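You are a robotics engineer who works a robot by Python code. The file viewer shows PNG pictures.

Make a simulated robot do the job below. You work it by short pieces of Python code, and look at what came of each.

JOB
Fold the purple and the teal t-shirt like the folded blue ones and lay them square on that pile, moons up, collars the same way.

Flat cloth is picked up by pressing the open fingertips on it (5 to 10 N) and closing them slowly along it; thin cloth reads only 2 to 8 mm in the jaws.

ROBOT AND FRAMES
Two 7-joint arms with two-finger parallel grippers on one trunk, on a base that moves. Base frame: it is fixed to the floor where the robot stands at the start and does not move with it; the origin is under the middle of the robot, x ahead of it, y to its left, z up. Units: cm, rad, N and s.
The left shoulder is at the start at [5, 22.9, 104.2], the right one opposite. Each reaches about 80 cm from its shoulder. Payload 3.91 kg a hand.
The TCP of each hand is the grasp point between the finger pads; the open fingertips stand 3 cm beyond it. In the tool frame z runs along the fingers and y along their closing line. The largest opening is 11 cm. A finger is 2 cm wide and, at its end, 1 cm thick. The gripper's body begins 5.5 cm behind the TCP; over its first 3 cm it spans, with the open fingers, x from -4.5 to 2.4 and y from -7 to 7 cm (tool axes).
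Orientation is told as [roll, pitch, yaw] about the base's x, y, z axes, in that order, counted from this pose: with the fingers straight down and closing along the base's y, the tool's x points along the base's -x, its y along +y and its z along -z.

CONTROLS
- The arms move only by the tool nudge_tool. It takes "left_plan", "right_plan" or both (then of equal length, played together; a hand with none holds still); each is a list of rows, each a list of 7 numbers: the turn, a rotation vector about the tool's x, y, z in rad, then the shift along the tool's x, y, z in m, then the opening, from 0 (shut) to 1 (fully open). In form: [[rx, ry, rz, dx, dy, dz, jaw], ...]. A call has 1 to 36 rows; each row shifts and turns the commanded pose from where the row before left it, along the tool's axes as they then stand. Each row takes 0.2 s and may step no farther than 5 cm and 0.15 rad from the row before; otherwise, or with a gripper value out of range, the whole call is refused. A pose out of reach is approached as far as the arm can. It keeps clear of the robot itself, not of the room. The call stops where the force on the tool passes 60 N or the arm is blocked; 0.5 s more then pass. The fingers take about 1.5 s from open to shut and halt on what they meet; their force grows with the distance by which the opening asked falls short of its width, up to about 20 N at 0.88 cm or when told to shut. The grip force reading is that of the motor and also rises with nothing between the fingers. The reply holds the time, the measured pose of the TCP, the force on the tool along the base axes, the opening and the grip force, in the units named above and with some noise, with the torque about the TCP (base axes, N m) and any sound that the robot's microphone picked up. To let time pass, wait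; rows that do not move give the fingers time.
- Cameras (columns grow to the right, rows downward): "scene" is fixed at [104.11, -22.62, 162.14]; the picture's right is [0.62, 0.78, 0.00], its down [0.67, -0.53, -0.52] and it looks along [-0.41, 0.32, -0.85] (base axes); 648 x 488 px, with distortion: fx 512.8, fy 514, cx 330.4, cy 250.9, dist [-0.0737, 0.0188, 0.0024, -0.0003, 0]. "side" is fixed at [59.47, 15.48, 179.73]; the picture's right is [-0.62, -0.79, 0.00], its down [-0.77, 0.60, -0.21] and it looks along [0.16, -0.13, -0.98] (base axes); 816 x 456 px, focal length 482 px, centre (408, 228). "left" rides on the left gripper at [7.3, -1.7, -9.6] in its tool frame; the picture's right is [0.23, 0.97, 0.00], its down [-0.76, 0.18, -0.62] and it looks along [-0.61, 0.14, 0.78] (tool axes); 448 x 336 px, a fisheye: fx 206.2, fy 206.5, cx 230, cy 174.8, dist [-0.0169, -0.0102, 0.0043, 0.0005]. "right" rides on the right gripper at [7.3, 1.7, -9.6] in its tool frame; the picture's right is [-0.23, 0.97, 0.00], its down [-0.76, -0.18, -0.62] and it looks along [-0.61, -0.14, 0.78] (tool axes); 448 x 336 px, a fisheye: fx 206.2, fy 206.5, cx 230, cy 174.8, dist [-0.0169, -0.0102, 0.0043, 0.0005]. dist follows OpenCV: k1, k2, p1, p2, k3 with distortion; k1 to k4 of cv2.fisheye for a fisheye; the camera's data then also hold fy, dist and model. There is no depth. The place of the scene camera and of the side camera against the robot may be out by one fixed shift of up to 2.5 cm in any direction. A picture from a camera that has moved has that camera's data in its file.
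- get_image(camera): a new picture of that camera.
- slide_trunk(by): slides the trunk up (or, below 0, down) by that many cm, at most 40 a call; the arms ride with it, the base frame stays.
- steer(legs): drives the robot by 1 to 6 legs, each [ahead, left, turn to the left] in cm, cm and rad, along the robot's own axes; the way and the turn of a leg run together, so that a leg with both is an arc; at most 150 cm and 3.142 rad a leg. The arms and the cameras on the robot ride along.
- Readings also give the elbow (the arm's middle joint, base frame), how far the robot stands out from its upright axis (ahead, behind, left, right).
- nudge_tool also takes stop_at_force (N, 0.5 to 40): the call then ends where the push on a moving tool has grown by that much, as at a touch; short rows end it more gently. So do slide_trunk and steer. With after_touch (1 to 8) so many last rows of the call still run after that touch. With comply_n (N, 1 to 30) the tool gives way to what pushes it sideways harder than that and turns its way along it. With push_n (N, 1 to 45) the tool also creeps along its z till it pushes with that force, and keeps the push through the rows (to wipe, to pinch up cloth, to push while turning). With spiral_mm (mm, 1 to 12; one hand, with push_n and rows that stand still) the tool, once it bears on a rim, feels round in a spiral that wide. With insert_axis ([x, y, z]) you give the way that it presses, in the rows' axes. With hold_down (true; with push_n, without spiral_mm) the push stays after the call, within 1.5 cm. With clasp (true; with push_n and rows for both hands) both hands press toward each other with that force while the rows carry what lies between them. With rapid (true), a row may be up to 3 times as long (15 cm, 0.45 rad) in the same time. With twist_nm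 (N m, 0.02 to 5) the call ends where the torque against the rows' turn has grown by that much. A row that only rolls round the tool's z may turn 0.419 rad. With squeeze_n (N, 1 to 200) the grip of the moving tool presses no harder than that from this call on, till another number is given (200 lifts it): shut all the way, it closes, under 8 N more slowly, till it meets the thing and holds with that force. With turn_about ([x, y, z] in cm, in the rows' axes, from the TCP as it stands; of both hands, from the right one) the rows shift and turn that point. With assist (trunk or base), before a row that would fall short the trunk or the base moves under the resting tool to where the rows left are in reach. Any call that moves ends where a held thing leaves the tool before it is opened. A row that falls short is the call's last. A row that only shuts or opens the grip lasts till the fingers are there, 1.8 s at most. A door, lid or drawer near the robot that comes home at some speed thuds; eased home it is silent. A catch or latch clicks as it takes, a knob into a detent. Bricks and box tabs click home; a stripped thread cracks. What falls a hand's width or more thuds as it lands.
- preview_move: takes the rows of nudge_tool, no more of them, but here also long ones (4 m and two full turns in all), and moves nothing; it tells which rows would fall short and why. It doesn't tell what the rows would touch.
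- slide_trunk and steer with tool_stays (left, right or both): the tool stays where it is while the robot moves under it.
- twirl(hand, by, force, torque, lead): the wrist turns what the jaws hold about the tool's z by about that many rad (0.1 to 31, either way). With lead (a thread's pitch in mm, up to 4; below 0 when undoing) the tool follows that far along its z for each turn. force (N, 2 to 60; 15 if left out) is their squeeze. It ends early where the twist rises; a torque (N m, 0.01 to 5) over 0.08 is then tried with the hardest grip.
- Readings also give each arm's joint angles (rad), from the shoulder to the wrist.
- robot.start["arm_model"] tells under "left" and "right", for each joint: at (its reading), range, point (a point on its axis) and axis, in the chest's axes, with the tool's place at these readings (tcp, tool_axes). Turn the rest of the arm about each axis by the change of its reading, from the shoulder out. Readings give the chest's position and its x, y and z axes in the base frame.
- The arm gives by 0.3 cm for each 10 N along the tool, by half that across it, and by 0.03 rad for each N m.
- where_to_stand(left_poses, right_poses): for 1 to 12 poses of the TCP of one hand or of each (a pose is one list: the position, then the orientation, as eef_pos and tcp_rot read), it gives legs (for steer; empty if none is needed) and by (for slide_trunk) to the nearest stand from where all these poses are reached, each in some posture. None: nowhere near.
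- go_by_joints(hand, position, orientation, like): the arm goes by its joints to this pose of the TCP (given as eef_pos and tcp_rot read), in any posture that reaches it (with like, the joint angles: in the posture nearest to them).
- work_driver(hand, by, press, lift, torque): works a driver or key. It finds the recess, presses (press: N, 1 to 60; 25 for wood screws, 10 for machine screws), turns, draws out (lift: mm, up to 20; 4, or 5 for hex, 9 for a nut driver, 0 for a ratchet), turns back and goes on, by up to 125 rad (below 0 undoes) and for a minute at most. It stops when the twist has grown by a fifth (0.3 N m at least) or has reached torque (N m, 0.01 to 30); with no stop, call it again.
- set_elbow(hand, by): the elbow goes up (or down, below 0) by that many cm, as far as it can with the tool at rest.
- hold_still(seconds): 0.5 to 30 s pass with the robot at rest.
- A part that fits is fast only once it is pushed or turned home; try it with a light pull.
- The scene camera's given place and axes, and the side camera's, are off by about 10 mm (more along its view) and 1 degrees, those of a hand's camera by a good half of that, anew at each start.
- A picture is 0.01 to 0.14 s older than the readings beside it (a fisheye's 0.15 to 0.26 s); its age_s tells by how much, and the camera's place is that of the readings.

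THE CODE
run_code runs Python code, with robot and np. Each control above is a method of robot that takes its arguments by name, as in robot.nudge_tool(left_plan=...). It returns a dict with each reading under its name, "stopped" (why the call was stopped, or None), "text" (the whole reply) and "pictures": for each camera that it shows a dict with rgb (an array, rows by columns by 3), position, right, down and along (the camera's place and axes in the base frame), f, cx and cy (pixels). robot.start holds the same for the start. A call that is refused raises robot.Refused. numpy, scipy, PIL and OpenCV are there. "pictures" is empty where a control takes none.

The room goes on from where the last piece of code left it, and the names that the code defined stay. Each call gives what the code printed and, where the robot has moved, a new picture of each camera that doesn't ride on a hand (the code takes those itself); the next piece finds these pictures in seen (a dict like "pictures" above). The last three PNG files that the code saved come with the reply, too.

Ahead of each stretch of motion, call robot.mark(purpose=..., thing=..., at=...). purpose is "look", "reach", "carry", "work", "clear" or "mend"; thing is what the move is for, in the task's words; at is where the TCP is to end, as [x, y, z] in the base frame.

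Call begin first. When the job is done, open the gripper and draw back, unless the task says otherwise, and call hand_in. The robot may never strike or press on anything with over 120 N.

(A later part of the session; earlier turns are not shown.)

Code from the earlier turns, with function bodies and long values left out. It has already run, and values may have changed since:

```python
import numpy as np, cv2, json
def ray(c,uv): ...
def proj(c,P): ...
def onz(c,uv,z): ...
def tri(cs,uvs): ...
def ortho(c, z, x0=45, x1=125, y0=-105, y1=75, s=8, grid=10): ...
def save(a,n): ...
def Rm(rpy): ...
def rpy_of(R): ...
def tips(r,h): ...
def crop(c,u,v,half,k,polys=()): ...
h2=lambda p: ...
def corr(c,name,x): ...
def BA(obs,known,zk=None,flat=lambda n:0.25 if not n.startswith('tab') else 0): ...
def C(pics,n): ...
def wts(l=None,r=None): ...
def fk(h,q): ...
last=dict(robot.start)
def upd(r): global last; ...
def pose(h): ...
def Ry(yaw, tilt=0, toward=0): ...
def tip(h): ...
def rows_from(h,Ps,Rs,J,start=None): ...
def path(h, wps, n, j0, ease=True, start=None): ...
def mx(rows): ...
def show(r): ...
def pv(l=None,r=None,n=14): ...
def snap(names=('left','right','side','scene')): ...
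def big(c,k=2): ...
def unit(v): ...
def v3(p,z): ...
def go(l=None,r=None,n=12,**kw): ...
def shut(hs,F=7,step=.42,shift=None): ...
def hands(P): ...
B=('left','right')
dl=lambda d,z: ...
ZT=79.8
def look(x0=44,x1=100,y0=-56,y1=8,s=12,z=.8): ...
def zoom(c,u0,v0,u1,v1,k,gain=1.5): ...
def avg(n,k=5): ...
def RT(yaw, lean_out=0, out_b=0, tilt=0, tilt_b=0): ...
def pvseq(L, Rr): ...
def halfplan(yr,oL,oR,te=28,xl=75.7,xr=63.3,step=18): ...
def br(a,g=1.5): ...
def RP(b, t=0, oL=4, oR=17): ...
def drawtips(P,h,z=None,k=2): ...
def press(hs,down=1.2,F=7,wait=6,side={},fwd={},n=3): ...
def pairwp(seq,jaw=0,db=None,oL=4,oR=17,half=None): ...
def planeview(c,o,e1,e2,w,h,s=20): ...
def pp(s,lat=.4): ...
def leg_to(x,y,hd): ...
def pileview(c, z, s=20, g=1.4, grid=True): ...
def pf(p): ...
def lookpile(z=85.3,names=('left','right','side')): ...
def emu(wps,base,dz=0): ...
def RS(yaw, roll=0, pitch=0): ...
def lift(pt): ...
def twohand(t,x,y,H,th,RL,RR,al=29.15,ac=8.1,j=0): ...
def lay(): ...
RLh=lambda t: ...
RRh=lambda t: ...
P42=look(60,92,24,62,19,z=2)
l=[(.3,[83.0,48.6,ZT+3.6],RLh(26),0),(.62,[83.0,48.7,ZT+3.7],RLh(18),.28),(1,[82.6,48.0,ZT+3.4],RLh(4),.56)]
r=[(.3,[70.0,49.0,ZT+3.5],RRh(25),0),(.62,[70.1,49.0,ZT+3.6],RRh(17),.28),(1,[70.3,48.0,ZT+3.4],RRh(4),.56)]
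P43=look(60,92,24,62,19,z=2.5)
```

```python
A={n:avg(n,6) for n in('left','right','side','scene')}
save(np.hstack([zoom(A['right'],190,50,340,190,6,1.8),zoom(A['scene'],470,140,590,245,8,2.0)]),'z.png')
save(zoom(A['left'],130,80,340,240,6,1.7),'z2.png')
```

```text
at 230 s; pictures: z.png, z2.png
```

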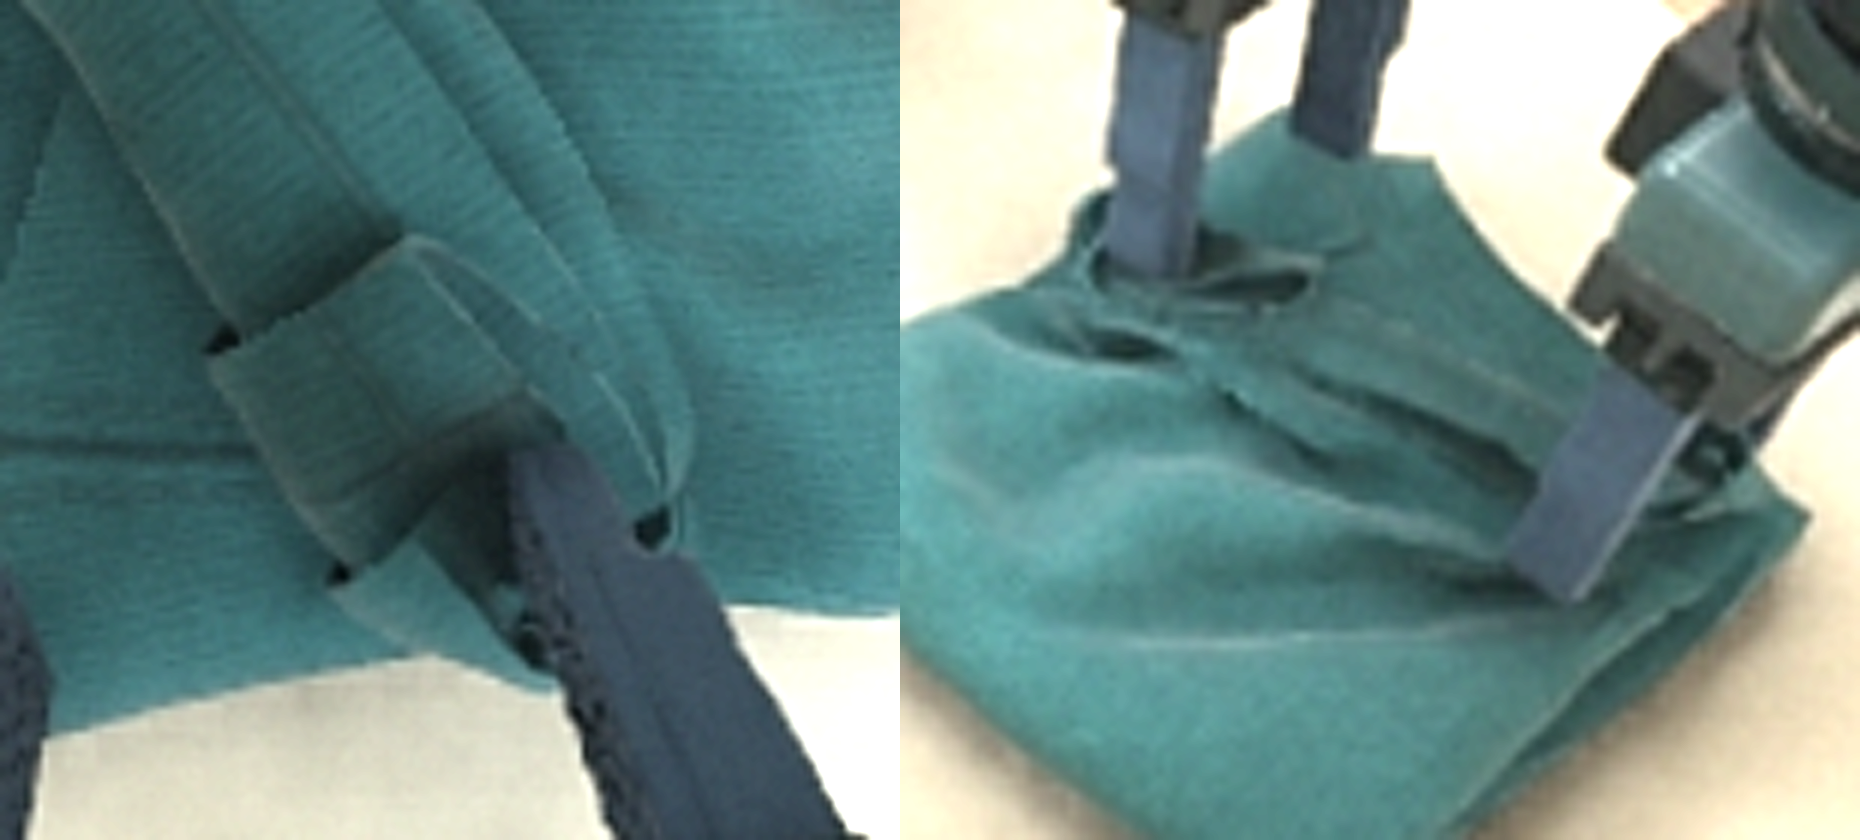

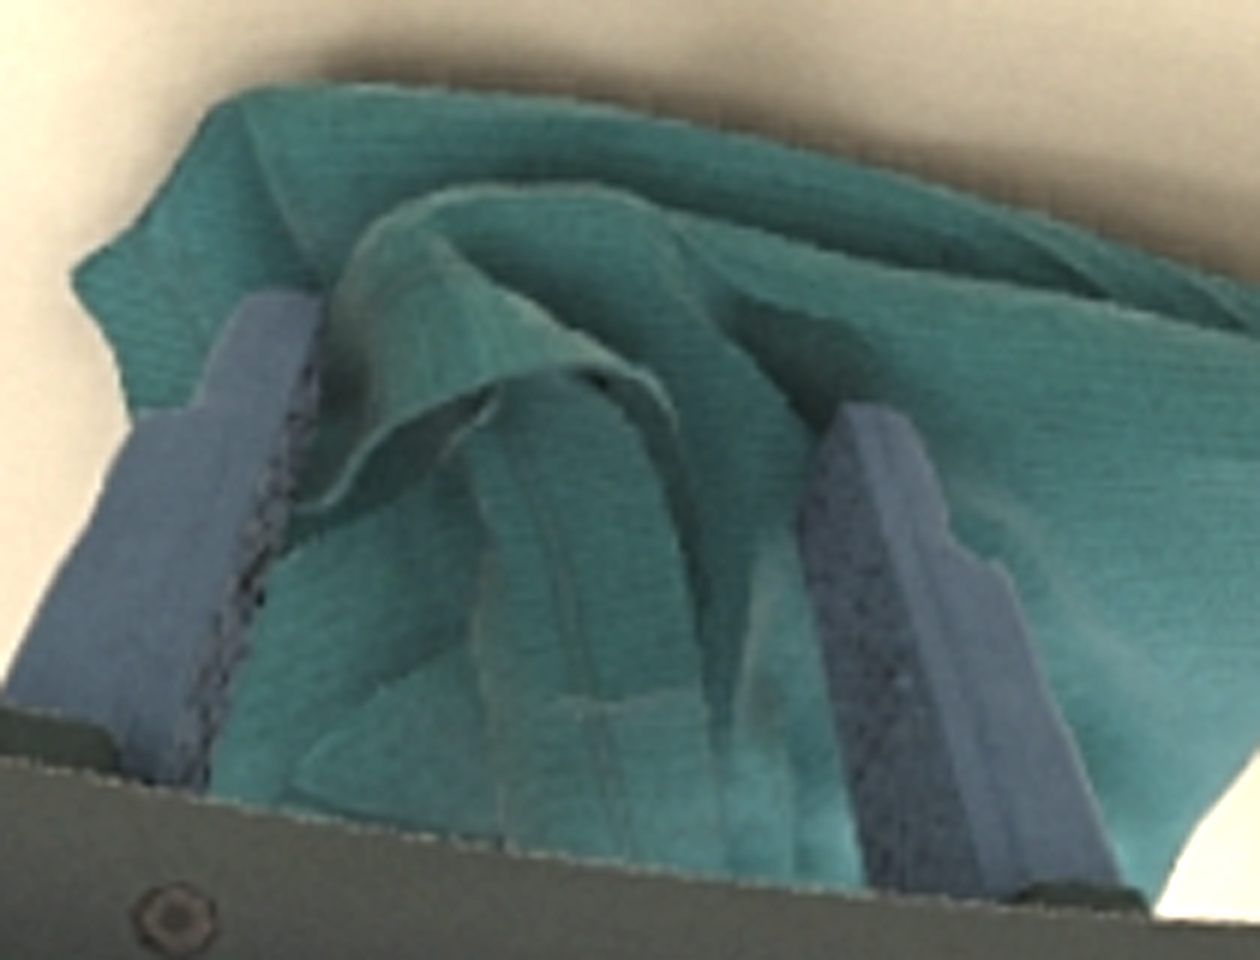

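```python
l=[(1,[82.4,53.0,ZT+2.9],RLh(0),.56)]
r=[(.3,[70.3,49.7,ZT+3.1],RRh(2),.56),(1,[70.3,53.6,ZT+2.7],RRh(0),.56)]
o=go(l,r,n=8)
P44=look(60,92,24,62,19,z=2.3)
save(br(np.hstack([big(P44['left']),big(P44['right'])]),1.4),'hands.png')
```

```text
left tip [82.32 52.94 82.7 ] rpy [  0.3   0.  179.8] F [0.4, 0.0, -0.1] open 6.14 grip 0.2 q [1.977, 0.452, -2.098, 1.51, -1.166, 1.272, 0.935] elb [63.7, 75.29, 112.69]
right tip [70.35 53.53 82.57] rpy [1.00e-01 1.42e+01 1.80e+02] F [-0.1, -0.3, 0.2] open 6.14 grip 0.0 q [1.862, -0.159, -1.782, 1.559, -1.524, 1.346, 1.669] elb [64.2, 24.29, 110.59]
t 232.1 stopped None base [30.7, 41.78, -0.04] chest [30.7, 41.64, 102.26]
at 232 s; pictures: scene, side, o.png, hands.png
```

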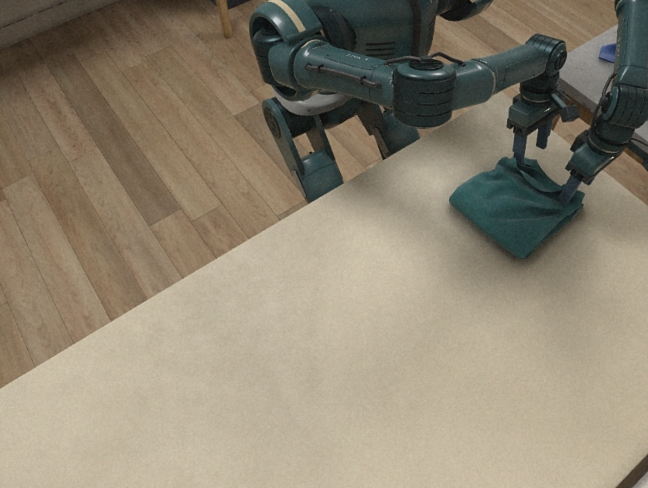

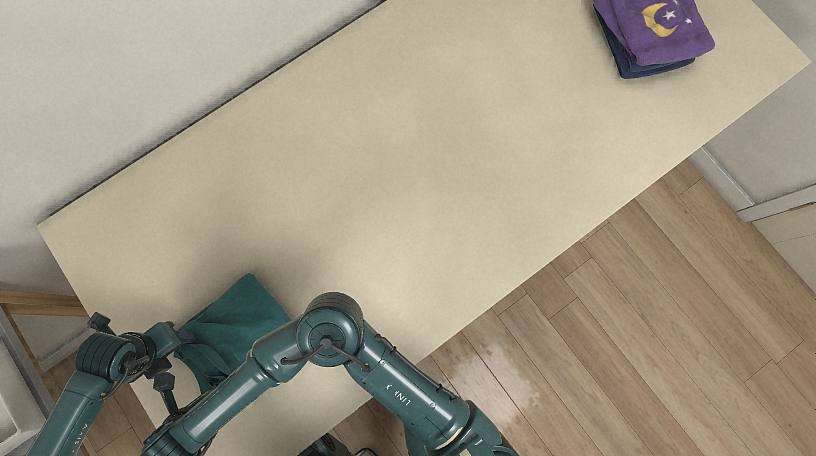

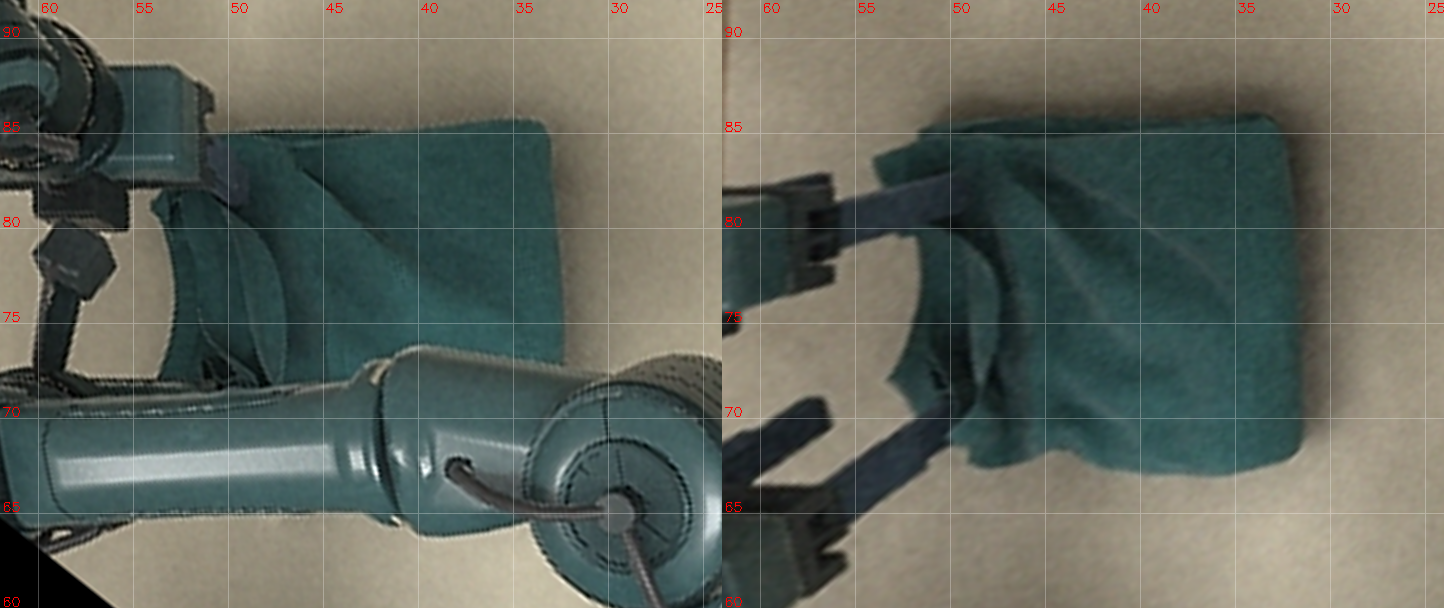

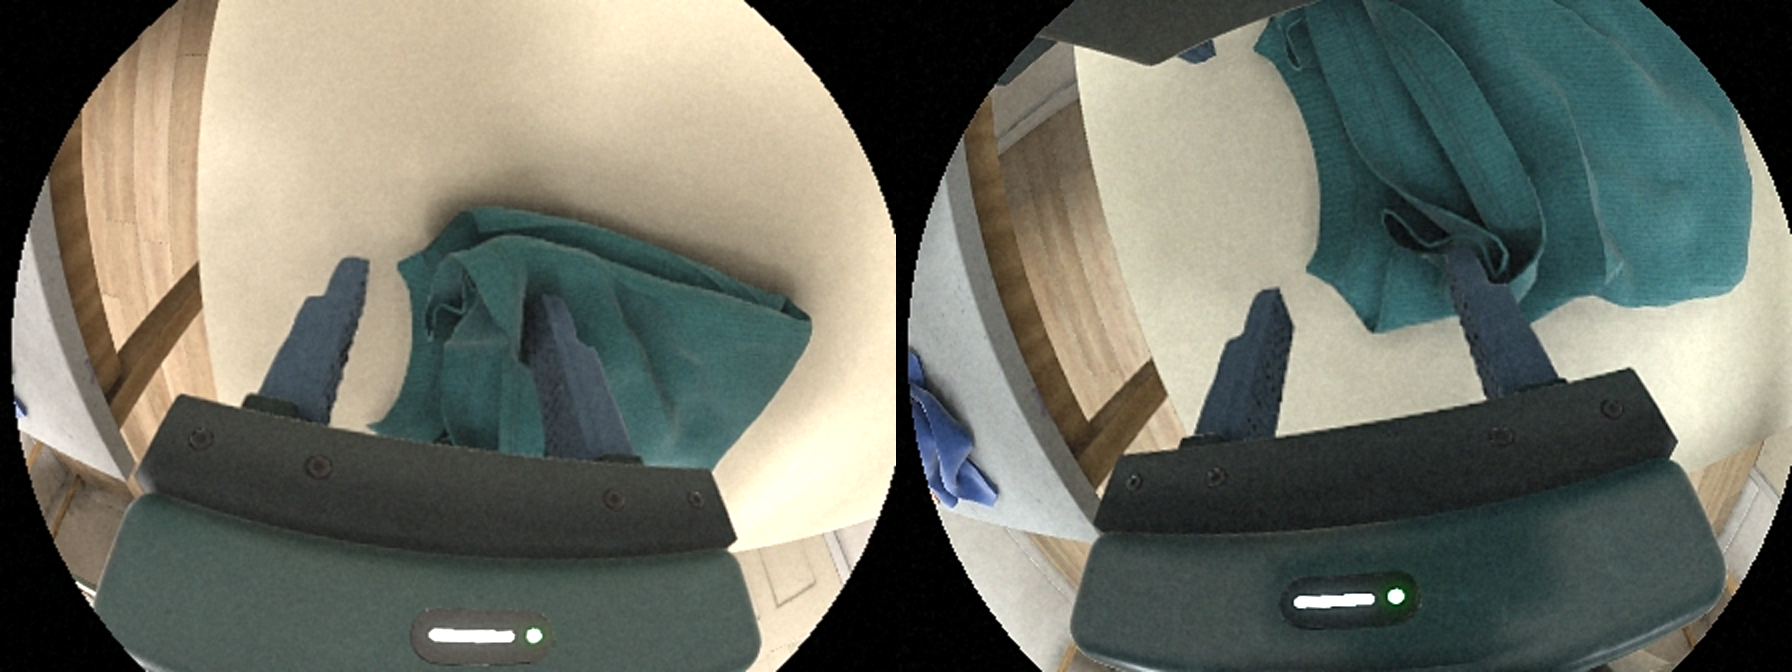

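```python
l=[(.55,[82.2,56.6,ZT+2.8],RLh(0),.56),(1,[82.2,57.8,ZT+7],RLh(-4),.5)]
r=[(.55,[70.2,57.2,ZT+2.7],RRh(0),.56),(1,[69.6,58.4,ZT+7],RRh(-4),.5)]
o=go(l,r,n=10)
P45=look(60,92,24,62,19,z=2.0)
save(br(np.hstack([big(P45['left']),big(P45['right'])]),1.4),'hands.png')
```

```text
left tip [82.19 57.75 86.85] rpy [ -4.2   0.  180. ] F [0.5, -0.2, -0.3] open 5.52 grip 0.1 q [2.07, 0.529, -2.103, 1.531, -1.171, 1.405, 0.881] elb [61.9, 77.5, 114.6]
right tip [69.61 58.39 86.75] rpy [ -4.2  13.8 178.9] F [-0.1, 0.0, 0.2] open 5.52 grip 0.0 q [1.899, -0.25, -1.682, 1.428, -1.473, 1.374, 1.648] elb [63.21, 27.09, 111.62]
t 234.7 stopped None base [30.7, 41.78, -0.04] chest [30.7, 41.65, 102.26]
at 235 s; pictures: scene, side, o.png, hands.png
```

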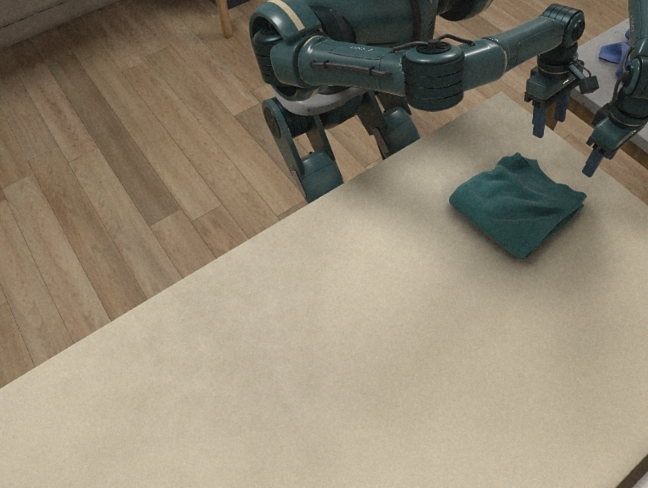

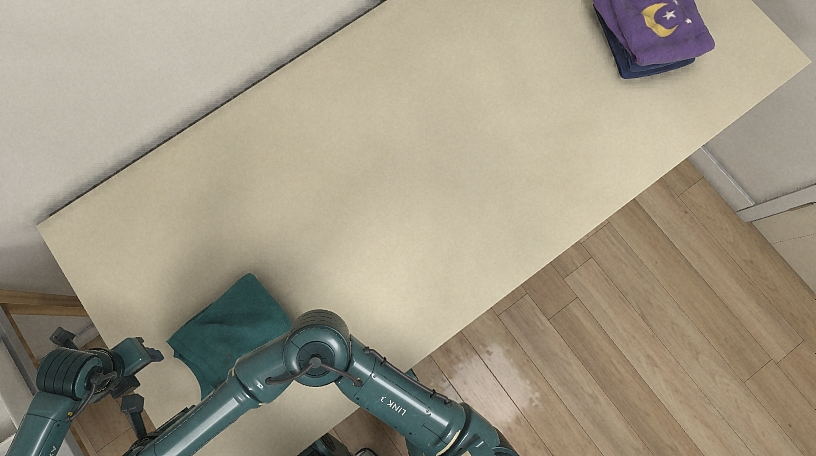

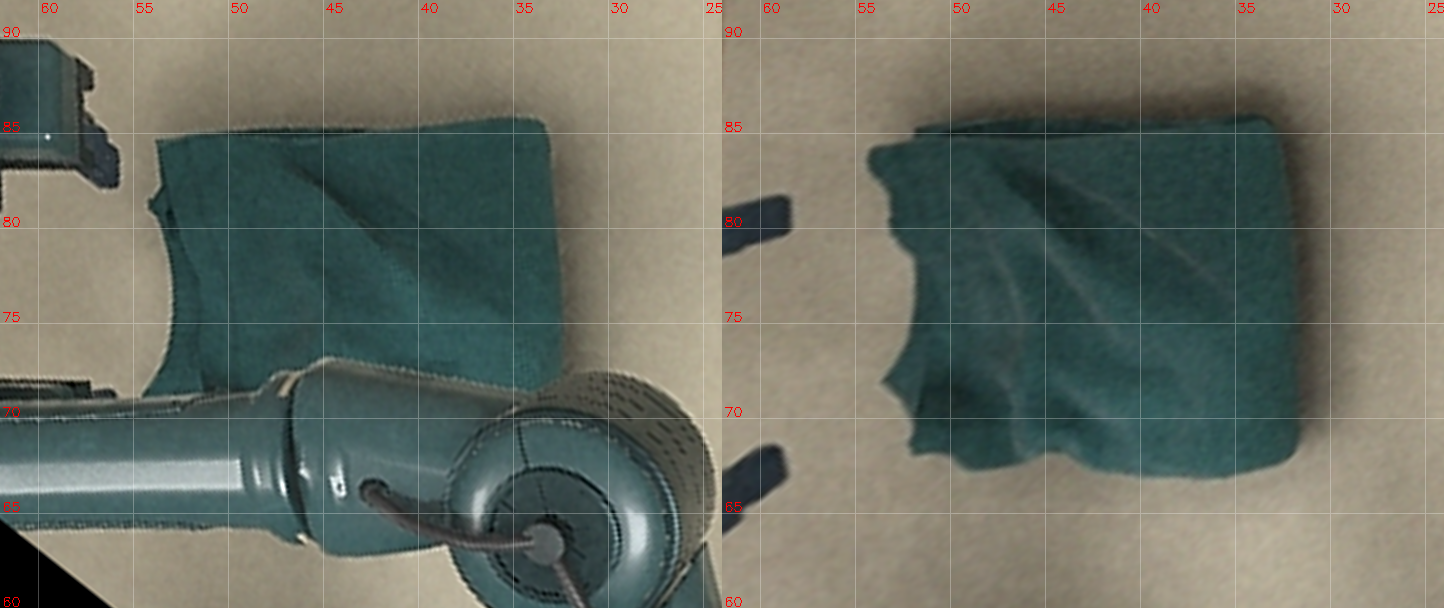

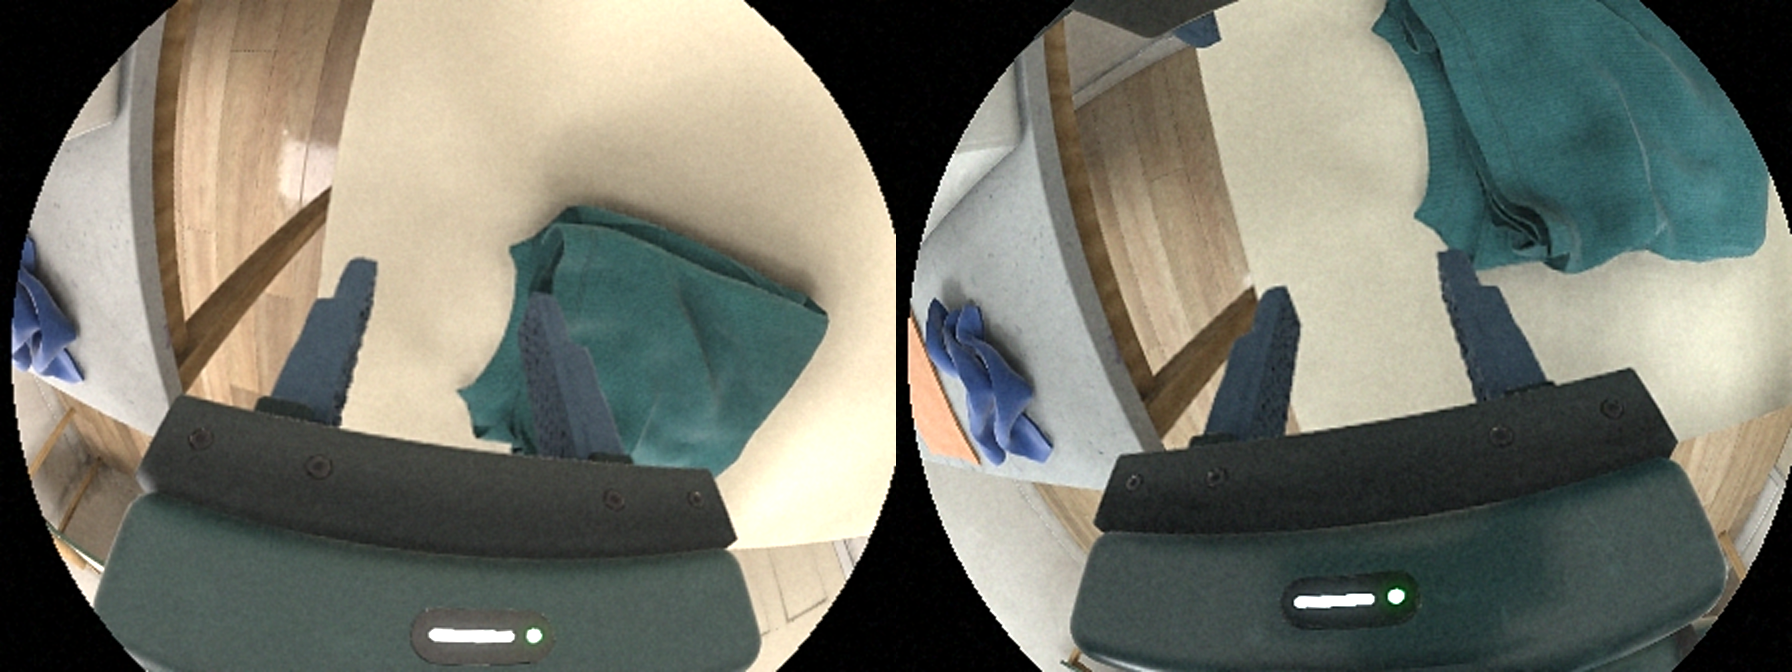

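```python
gL=np.array([82.6,34.55]);gR=np.array([70.8,33.85])
robot.mark(purpose="reach",thing="folded teal t-shirt, folded end",at=[76.7,34.2,84])
RL,RR=RP(3,-5)
l=[(.7,[82.7,39,ZT+7],RP(2,-5)[0],.42),(1,v3(gL+[.2,-.25],ZT+4.0),RL,4.3/11)]
r=[(.7,[69.3,38.5,ZT+7.2],RP(2,-5)[1],.42),(1,v3(gR+[-1.0,-.35],ZT+4.3),RR,4.3/11)]
o=go(l,r,n=12)
P46=look(60,92,24,62,19,z=1.6)
save(br(np.hstack([drawtips(P46,'left',ZT+1.5),drawtips(P46,'right',ZT+1.5)]),1.3),'hands.png')
```

```text
left tip [82.86 34.35 83.67] rpy [  -5.2   -4.3 -176.6] F [0.5, -0.3, -0.1] open 4.31 grip 0.1 q [1.827, -0.195, -2.005, 0.799, -1.035, 1.536, 0.993] elb [65.61, 55.4, 109.11]
right tip [69.75 33.49 84.02] rpy [  -5.6   17.  -178.5] F [0.1, 0.0, 0.2] open 4.43 grip 0.0 q [1.902, 0.593, -1.813, 2.194, -1.676, 1.257, 1.546] elb [59.61, 1.89, 110.49]
t 237.6 stopped None base [30.7, 41.78, -0.04] chest [30.7, 41.66, 102.27]
at 238 s; pictures: scene, side, o.png, hands.png
```

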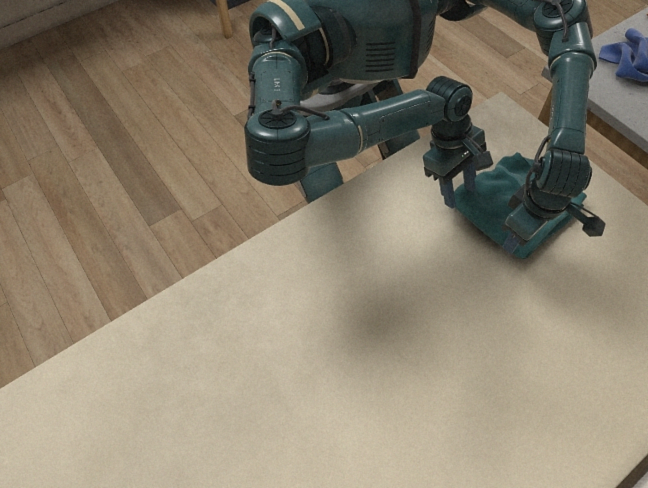

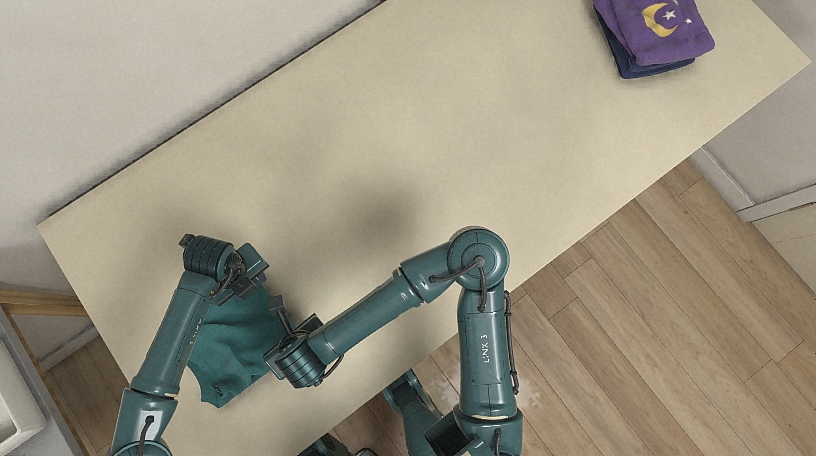

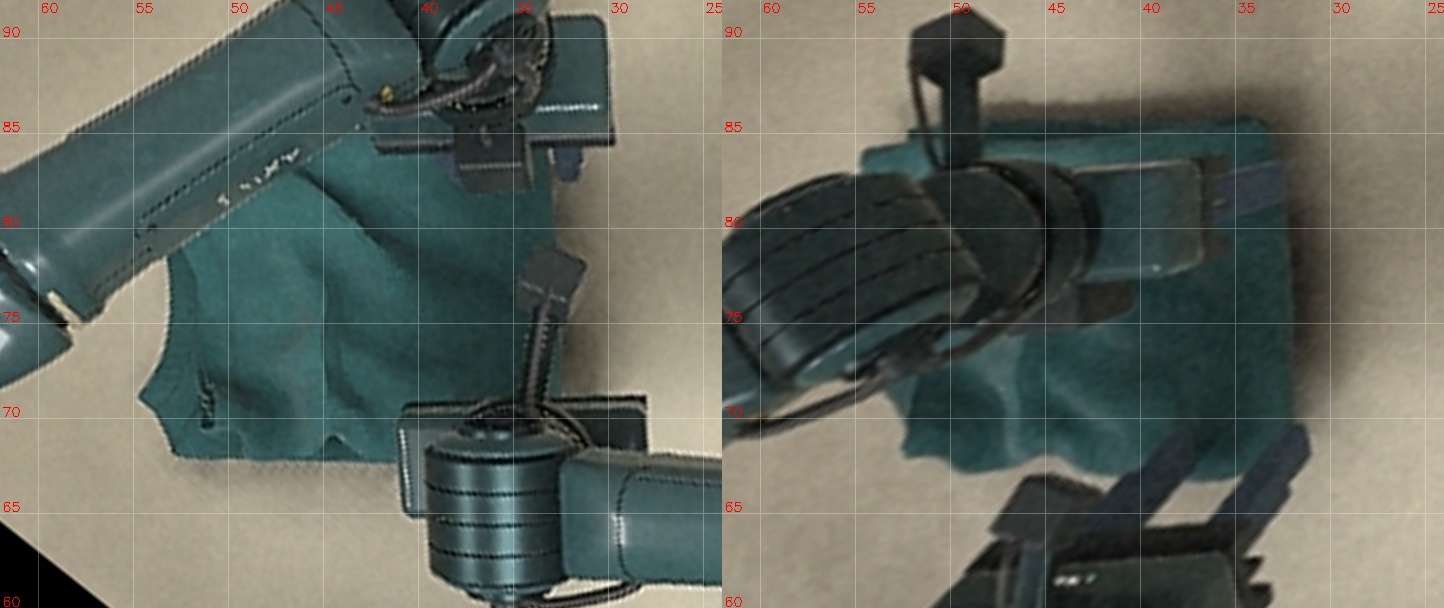

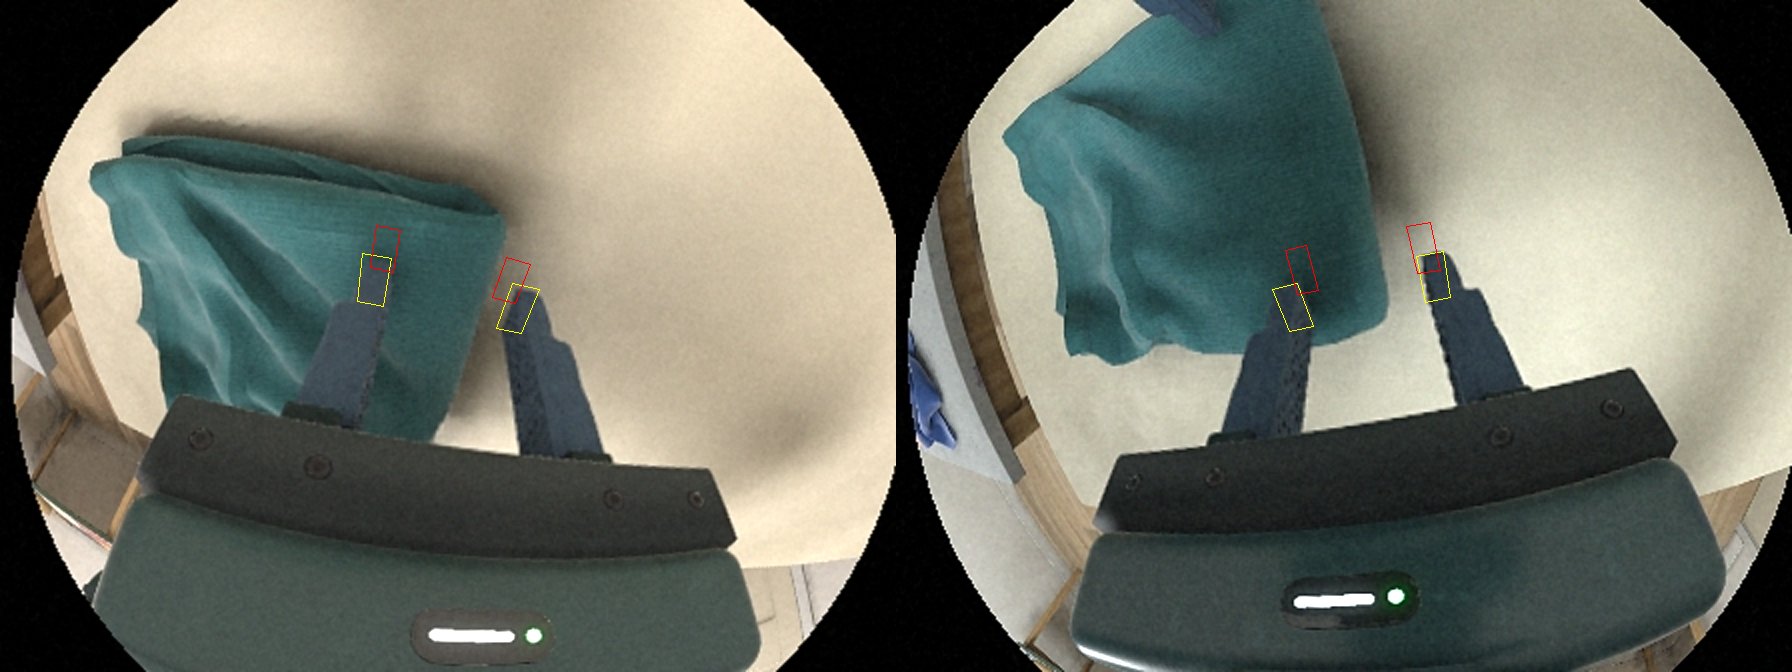

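```python
o=press(B,down={'left':1.9,'right':2.4},side={'right':-.7,'left':-.15},fwd={'right':-.3},n=4,wait=5)
P47=snap(B);save(br(np.hstack([big(P47['left']),big(P47['right'])]),1.3),'hands0.png')
if all(abs(last[h+'_wrist_force'][2])>3.5 for h in B):
    o=shut(B,step=.5)
P48=snap(B);save(br(np.hstack([big(P48['left']),big(P48['right'])]),1.3),'hands.png')
```

```text
left tip [82.58 34.76 80.62] rpy [  -5.4   -3.8 -176.6] F [1.8, -1.9, 5.7] open 4.28 grip 0.1 q [1.789, -0.173, -2.03, 0.862, -1.066, 1.468, 1.023] elb [66.01, 56.09, 107.91]
right tip [70.52 34.58 80.56] rpy [  -5.9   17.1 -178.5] F [-1.7, -1.2, 6.3] open 4.43 grip 0.1 q [1.82, 0.545, -1.857, 2.155, -1.782, 1.213, 1.58] elb [60.99, 3.11, 108.62]
t 239.5 stopped None base [30.7, 41.77, -0.04] chest [30.63, 41.62, 102.28]
left tip [82.53 34.81 80.72] rpy [  -5.4   -3.7 -176.5] F [0.2, -0.5, 8.0] open 0.81 grip 17.1 q [1.791, -0.171, -2.028, 0.866, -1.068, 1.47, 1.026] elb [66.01, 56.09, 108.0]
right tip [70.57 34.63 80.75] rpy [  -5.5   17.1 -178.6] F [0.1, 0.1, 6.3] open 0.81 grip 14.8 q [1.824, 0.539, -1.854, 2.15, -1.775, 1.223, 1.58] elb [61.1, 3.3, 108.61]
t 242.1 stopped None base [30.7, 41.77, -0.04] chest [30.62, 41.64, 102.27]
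at 242 s; pictures: scene, side, hands0.png, hands.png
```

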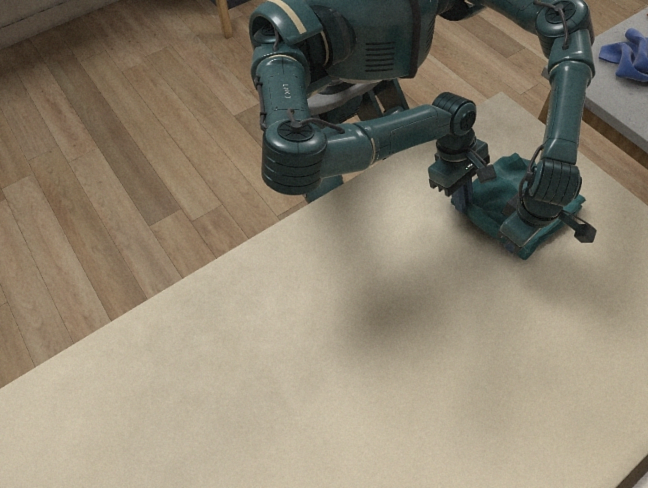

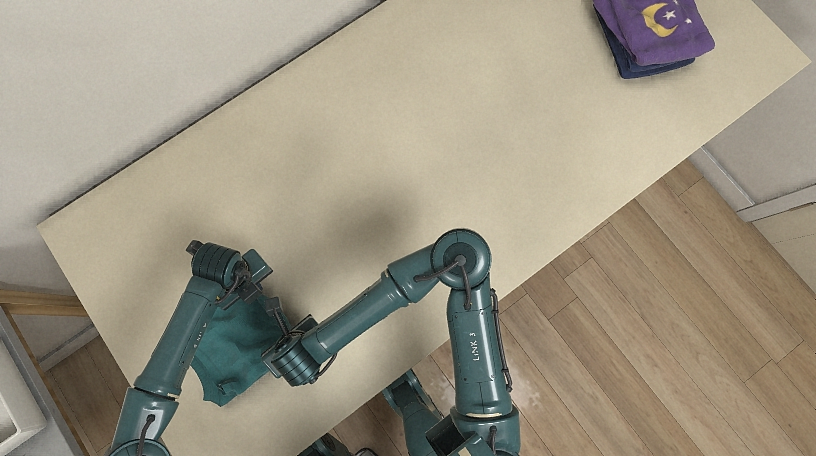

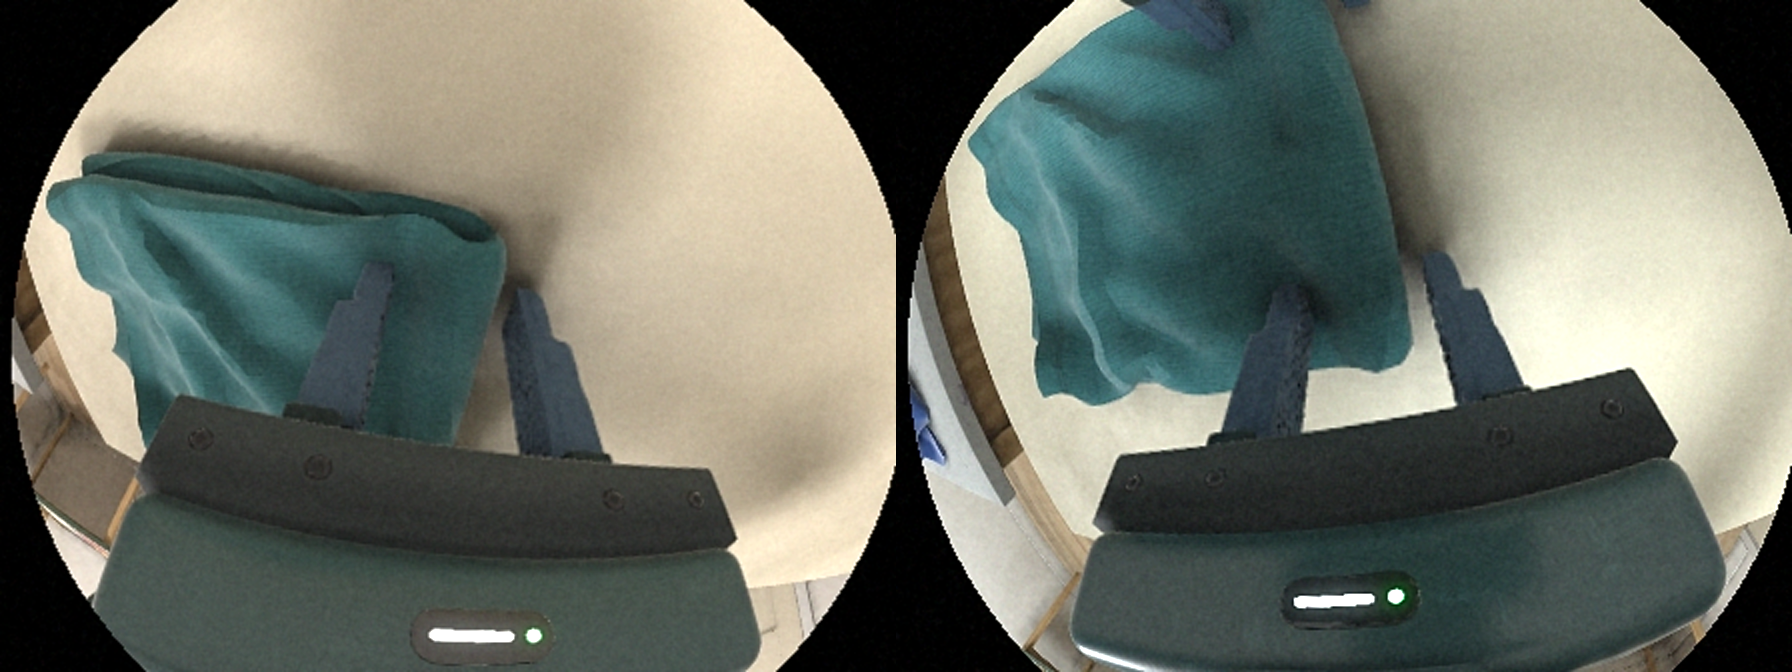

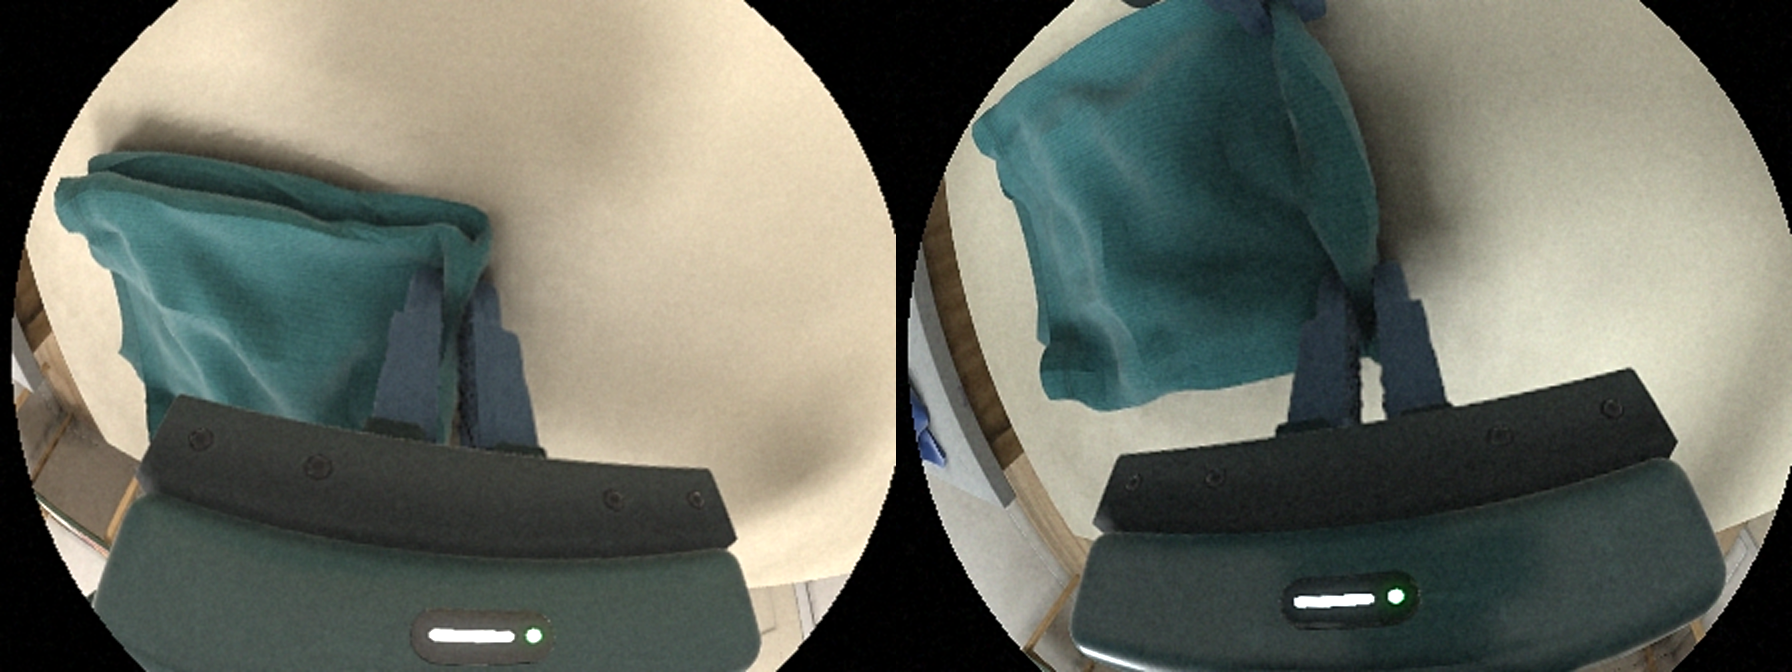

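```python
tL,tR=tip('left'),tip('right');cen=(tL+tR)/2;HALF=np.linalg.norm((tL-tR)[:2])/2-.2;b0=np.rad2deg(np.arctan2(*(tL-tR)[1::-1]));DB=3-b0
print(cen,HALF,b0)
robot.mark(purpose="carry",thing="folded teal t-shirt, to the pile",at=[67,-65,92])
l,r=pairwp([(.14,cen[:2]+[0,.6],ZT+4,b0,-3),(.36,cen[:2]+[0,4.5],ZT+13,b0+3,0),(.56,cen[:2]+[1,6],ZT+21.5,b0+18,5),(1,[84,38.5],ZT+25.5,80,24)])
o=go(l,r,n=24)
o=upd(robot.slide_trunk(by=5));show(o)
P49=snap();save(br(np.hstack([big(P49['left']),big(P49['right'])]),1.3),'hands.png')
cs={n:C(P49,n) for n in P49}
tL,tR=tip('left'),tip('right');o3=(tL+tR)/2;e1=unit(tL-tR);nn=np.array([e1[1],-e1[0],0])
save(np.hstack([planeview(cs['scene'],o3+nn*d,e1,np.array([0,0,-1.]),13,26) for d in(0,1.5)]),'z.png')
```

```text
[76.5507951  34.71921061 80.73292873] 5.7791859862692165 0.8635113083903888
left tip [ 85.12  44.3  104.91] rpy [ 23.8  -3.9 -99.5] F [-0.1, -2.0, -0.5] open 0.71 grip 14.9 q [2.407, 0.286, -2.068, 1.405, -1.016, 1.216, 2.41] elb [57.81, 70.6, 124.08]
right tip [ 83.05  32.87 104.85] rpy [ 24.9  15.3 -91. ] F [0.2, 1.7, -0.1] open 0.68 grip 12.2 q [1.991, 0.538, -1.44, 1.592, -1.463, 1.473, -0.424] elb [59.31, 3.39, 113.8]
t 247.7 stopped None base [30.7, 41.78, -0.04] chest [30.71, 41.65, 102.27]
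left tip [ 85.23  44.25 109.78] rpy [ 23.7  -3.9 -99.5] F [0.1, -1.9, -0.5] open 0.71 grip 14.9 q [2.412, 0.279, -2.084, 1.405, -1.005, 1.206, 2.405] elb [57.7, 70.43, 129.19]
right tip [ 83.09  32.82 109.78] rpy [ 24.8  15.3 -91. ] F [0.2, 1.8, -0.1] open 0.68 grip 11.8 q [1.993, 0.541, -1.445, 1.592, -1.459, 1.468, -0.426] elb [59.3, 3.39, 118.89]
t 248.9 stopped None base [30.7, 41.78, -0.04] chest [30.72, 41.66, 107.31]
at 249 s; pictures: scene, side, hands.png, z.png
```

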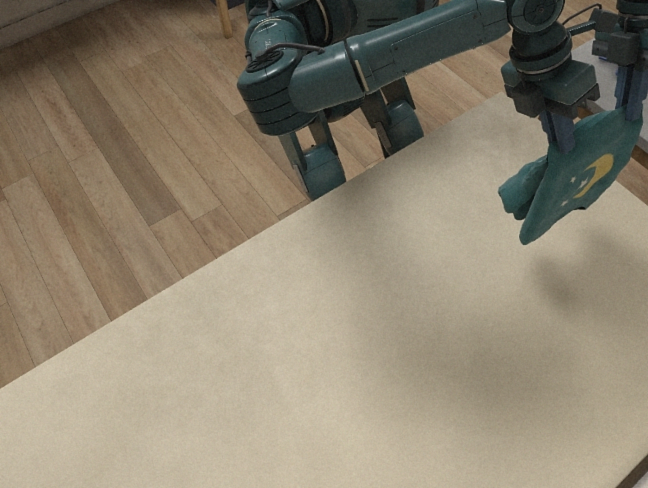

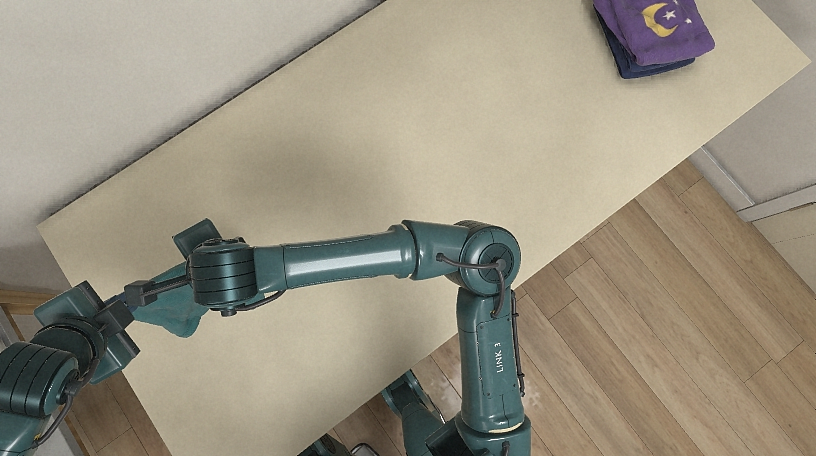

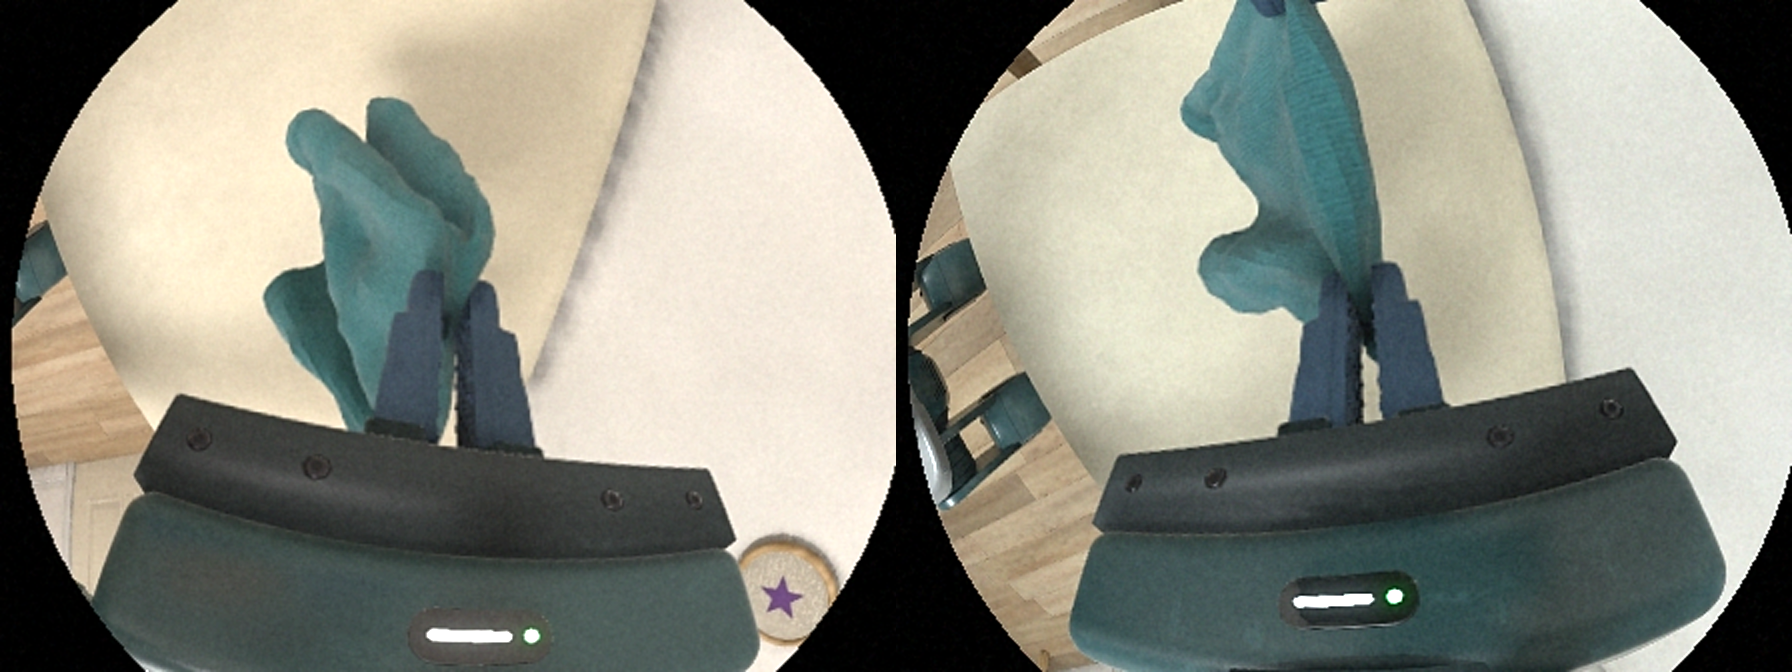

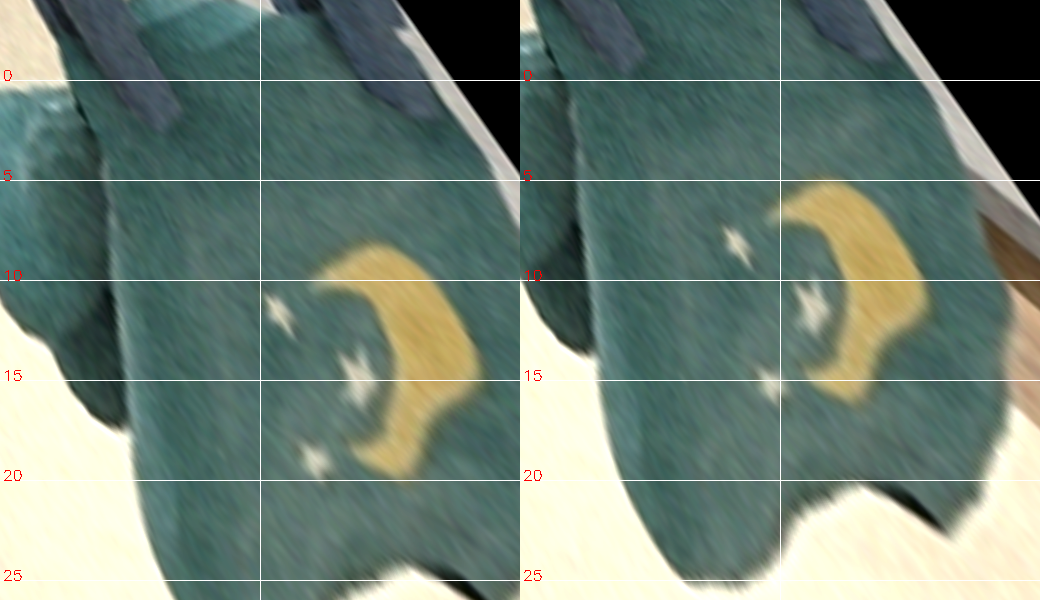

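```python
for nm,a,b,c in(('right lobe',(265,296),(1198-896,268),(500,192)),('left lobe',(288,135),(1182-896,110),None)):
    p,e=tri([cs['left'],cs['right']],[h2(a),h2(b)]);print(nm,'fwd %.1f lat %.1f down %.1f'%((p-o3)@nn,(p-o3)@e1,(o3-p)[2]),e)
STAND=(26.2,-52.3,-12.5);ZP=86.6;HALF-=.12;BB=70.5
l,r=pairwp([(1,pp(24.5,0),ZP+24,BB,38)])
l=[(1,*emu(l,STAND)[0],0)];r=[(1,*emu(r,STAND)[0],0)]
o=go(l,r,n=9)
o=upd(robot.steer(legs=[leg_to(*STAND)]));show(o)
P50=lookpile(86.0)
```

```text
right lobe fwd -6.2 lat -4.3 down 13.8 [0.1, 0.1]
left lobe fwd -5.2 lat 7.0 down 15.0 [0.01, 0.01]
left tip [ 97.71  38.02 110.74] rpy [  38.2   -3.2 -100. ] F [0.1, -1.8, -0.8] open 0.71 grip 14.9 q [2.197, -0.014, -2.096, 0.866, -1.138, 1.066, 2.274] elb [62.21, 61.21, 124.71]
right tip [ 95.9   26.86 110.67] rpy [ 39.   13.4 -86.6] F [0.2, 1.5, -0.1] open 0.68 grip 12.1 q [1.909, 0.511, -1.466, 1.26, -1.649, 1.258, -0.791] elb [60.6, 4.11, 116.81]
t 252.1 stopped None base [30.7, 41.78, -0.04] chest [30.71, 41.66, 107.31]
left tip [ 92.53 -65.95 110.74] rpy [  38.2   -3.2 -109.4] F [-0.5, -1.9, -0.9] open 0.71 grip 15.2 q [2.199, -0.014, -2.098, 0.871, -1.138, 1.065, 2.278] elb [61.3, -37.19, 124.7]
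right tip [ 88.94 -76.71 110.71] rpy [ 39.5  13.2 -95.9] F [0.5, 1.4, -0.1] open 0.68 grip 11.7 q [1.909, 0.517, -1.466, 1.269, -1.655, 1.253, -0.789] elb [50.29, -93.39, 116.8]
t 260.6 stopped None base [27.17, -51.16, -0.203] chest [27.09, -51.3, 107.31]
at 261 s; pictures: scene, side, hands.png, o.png
```

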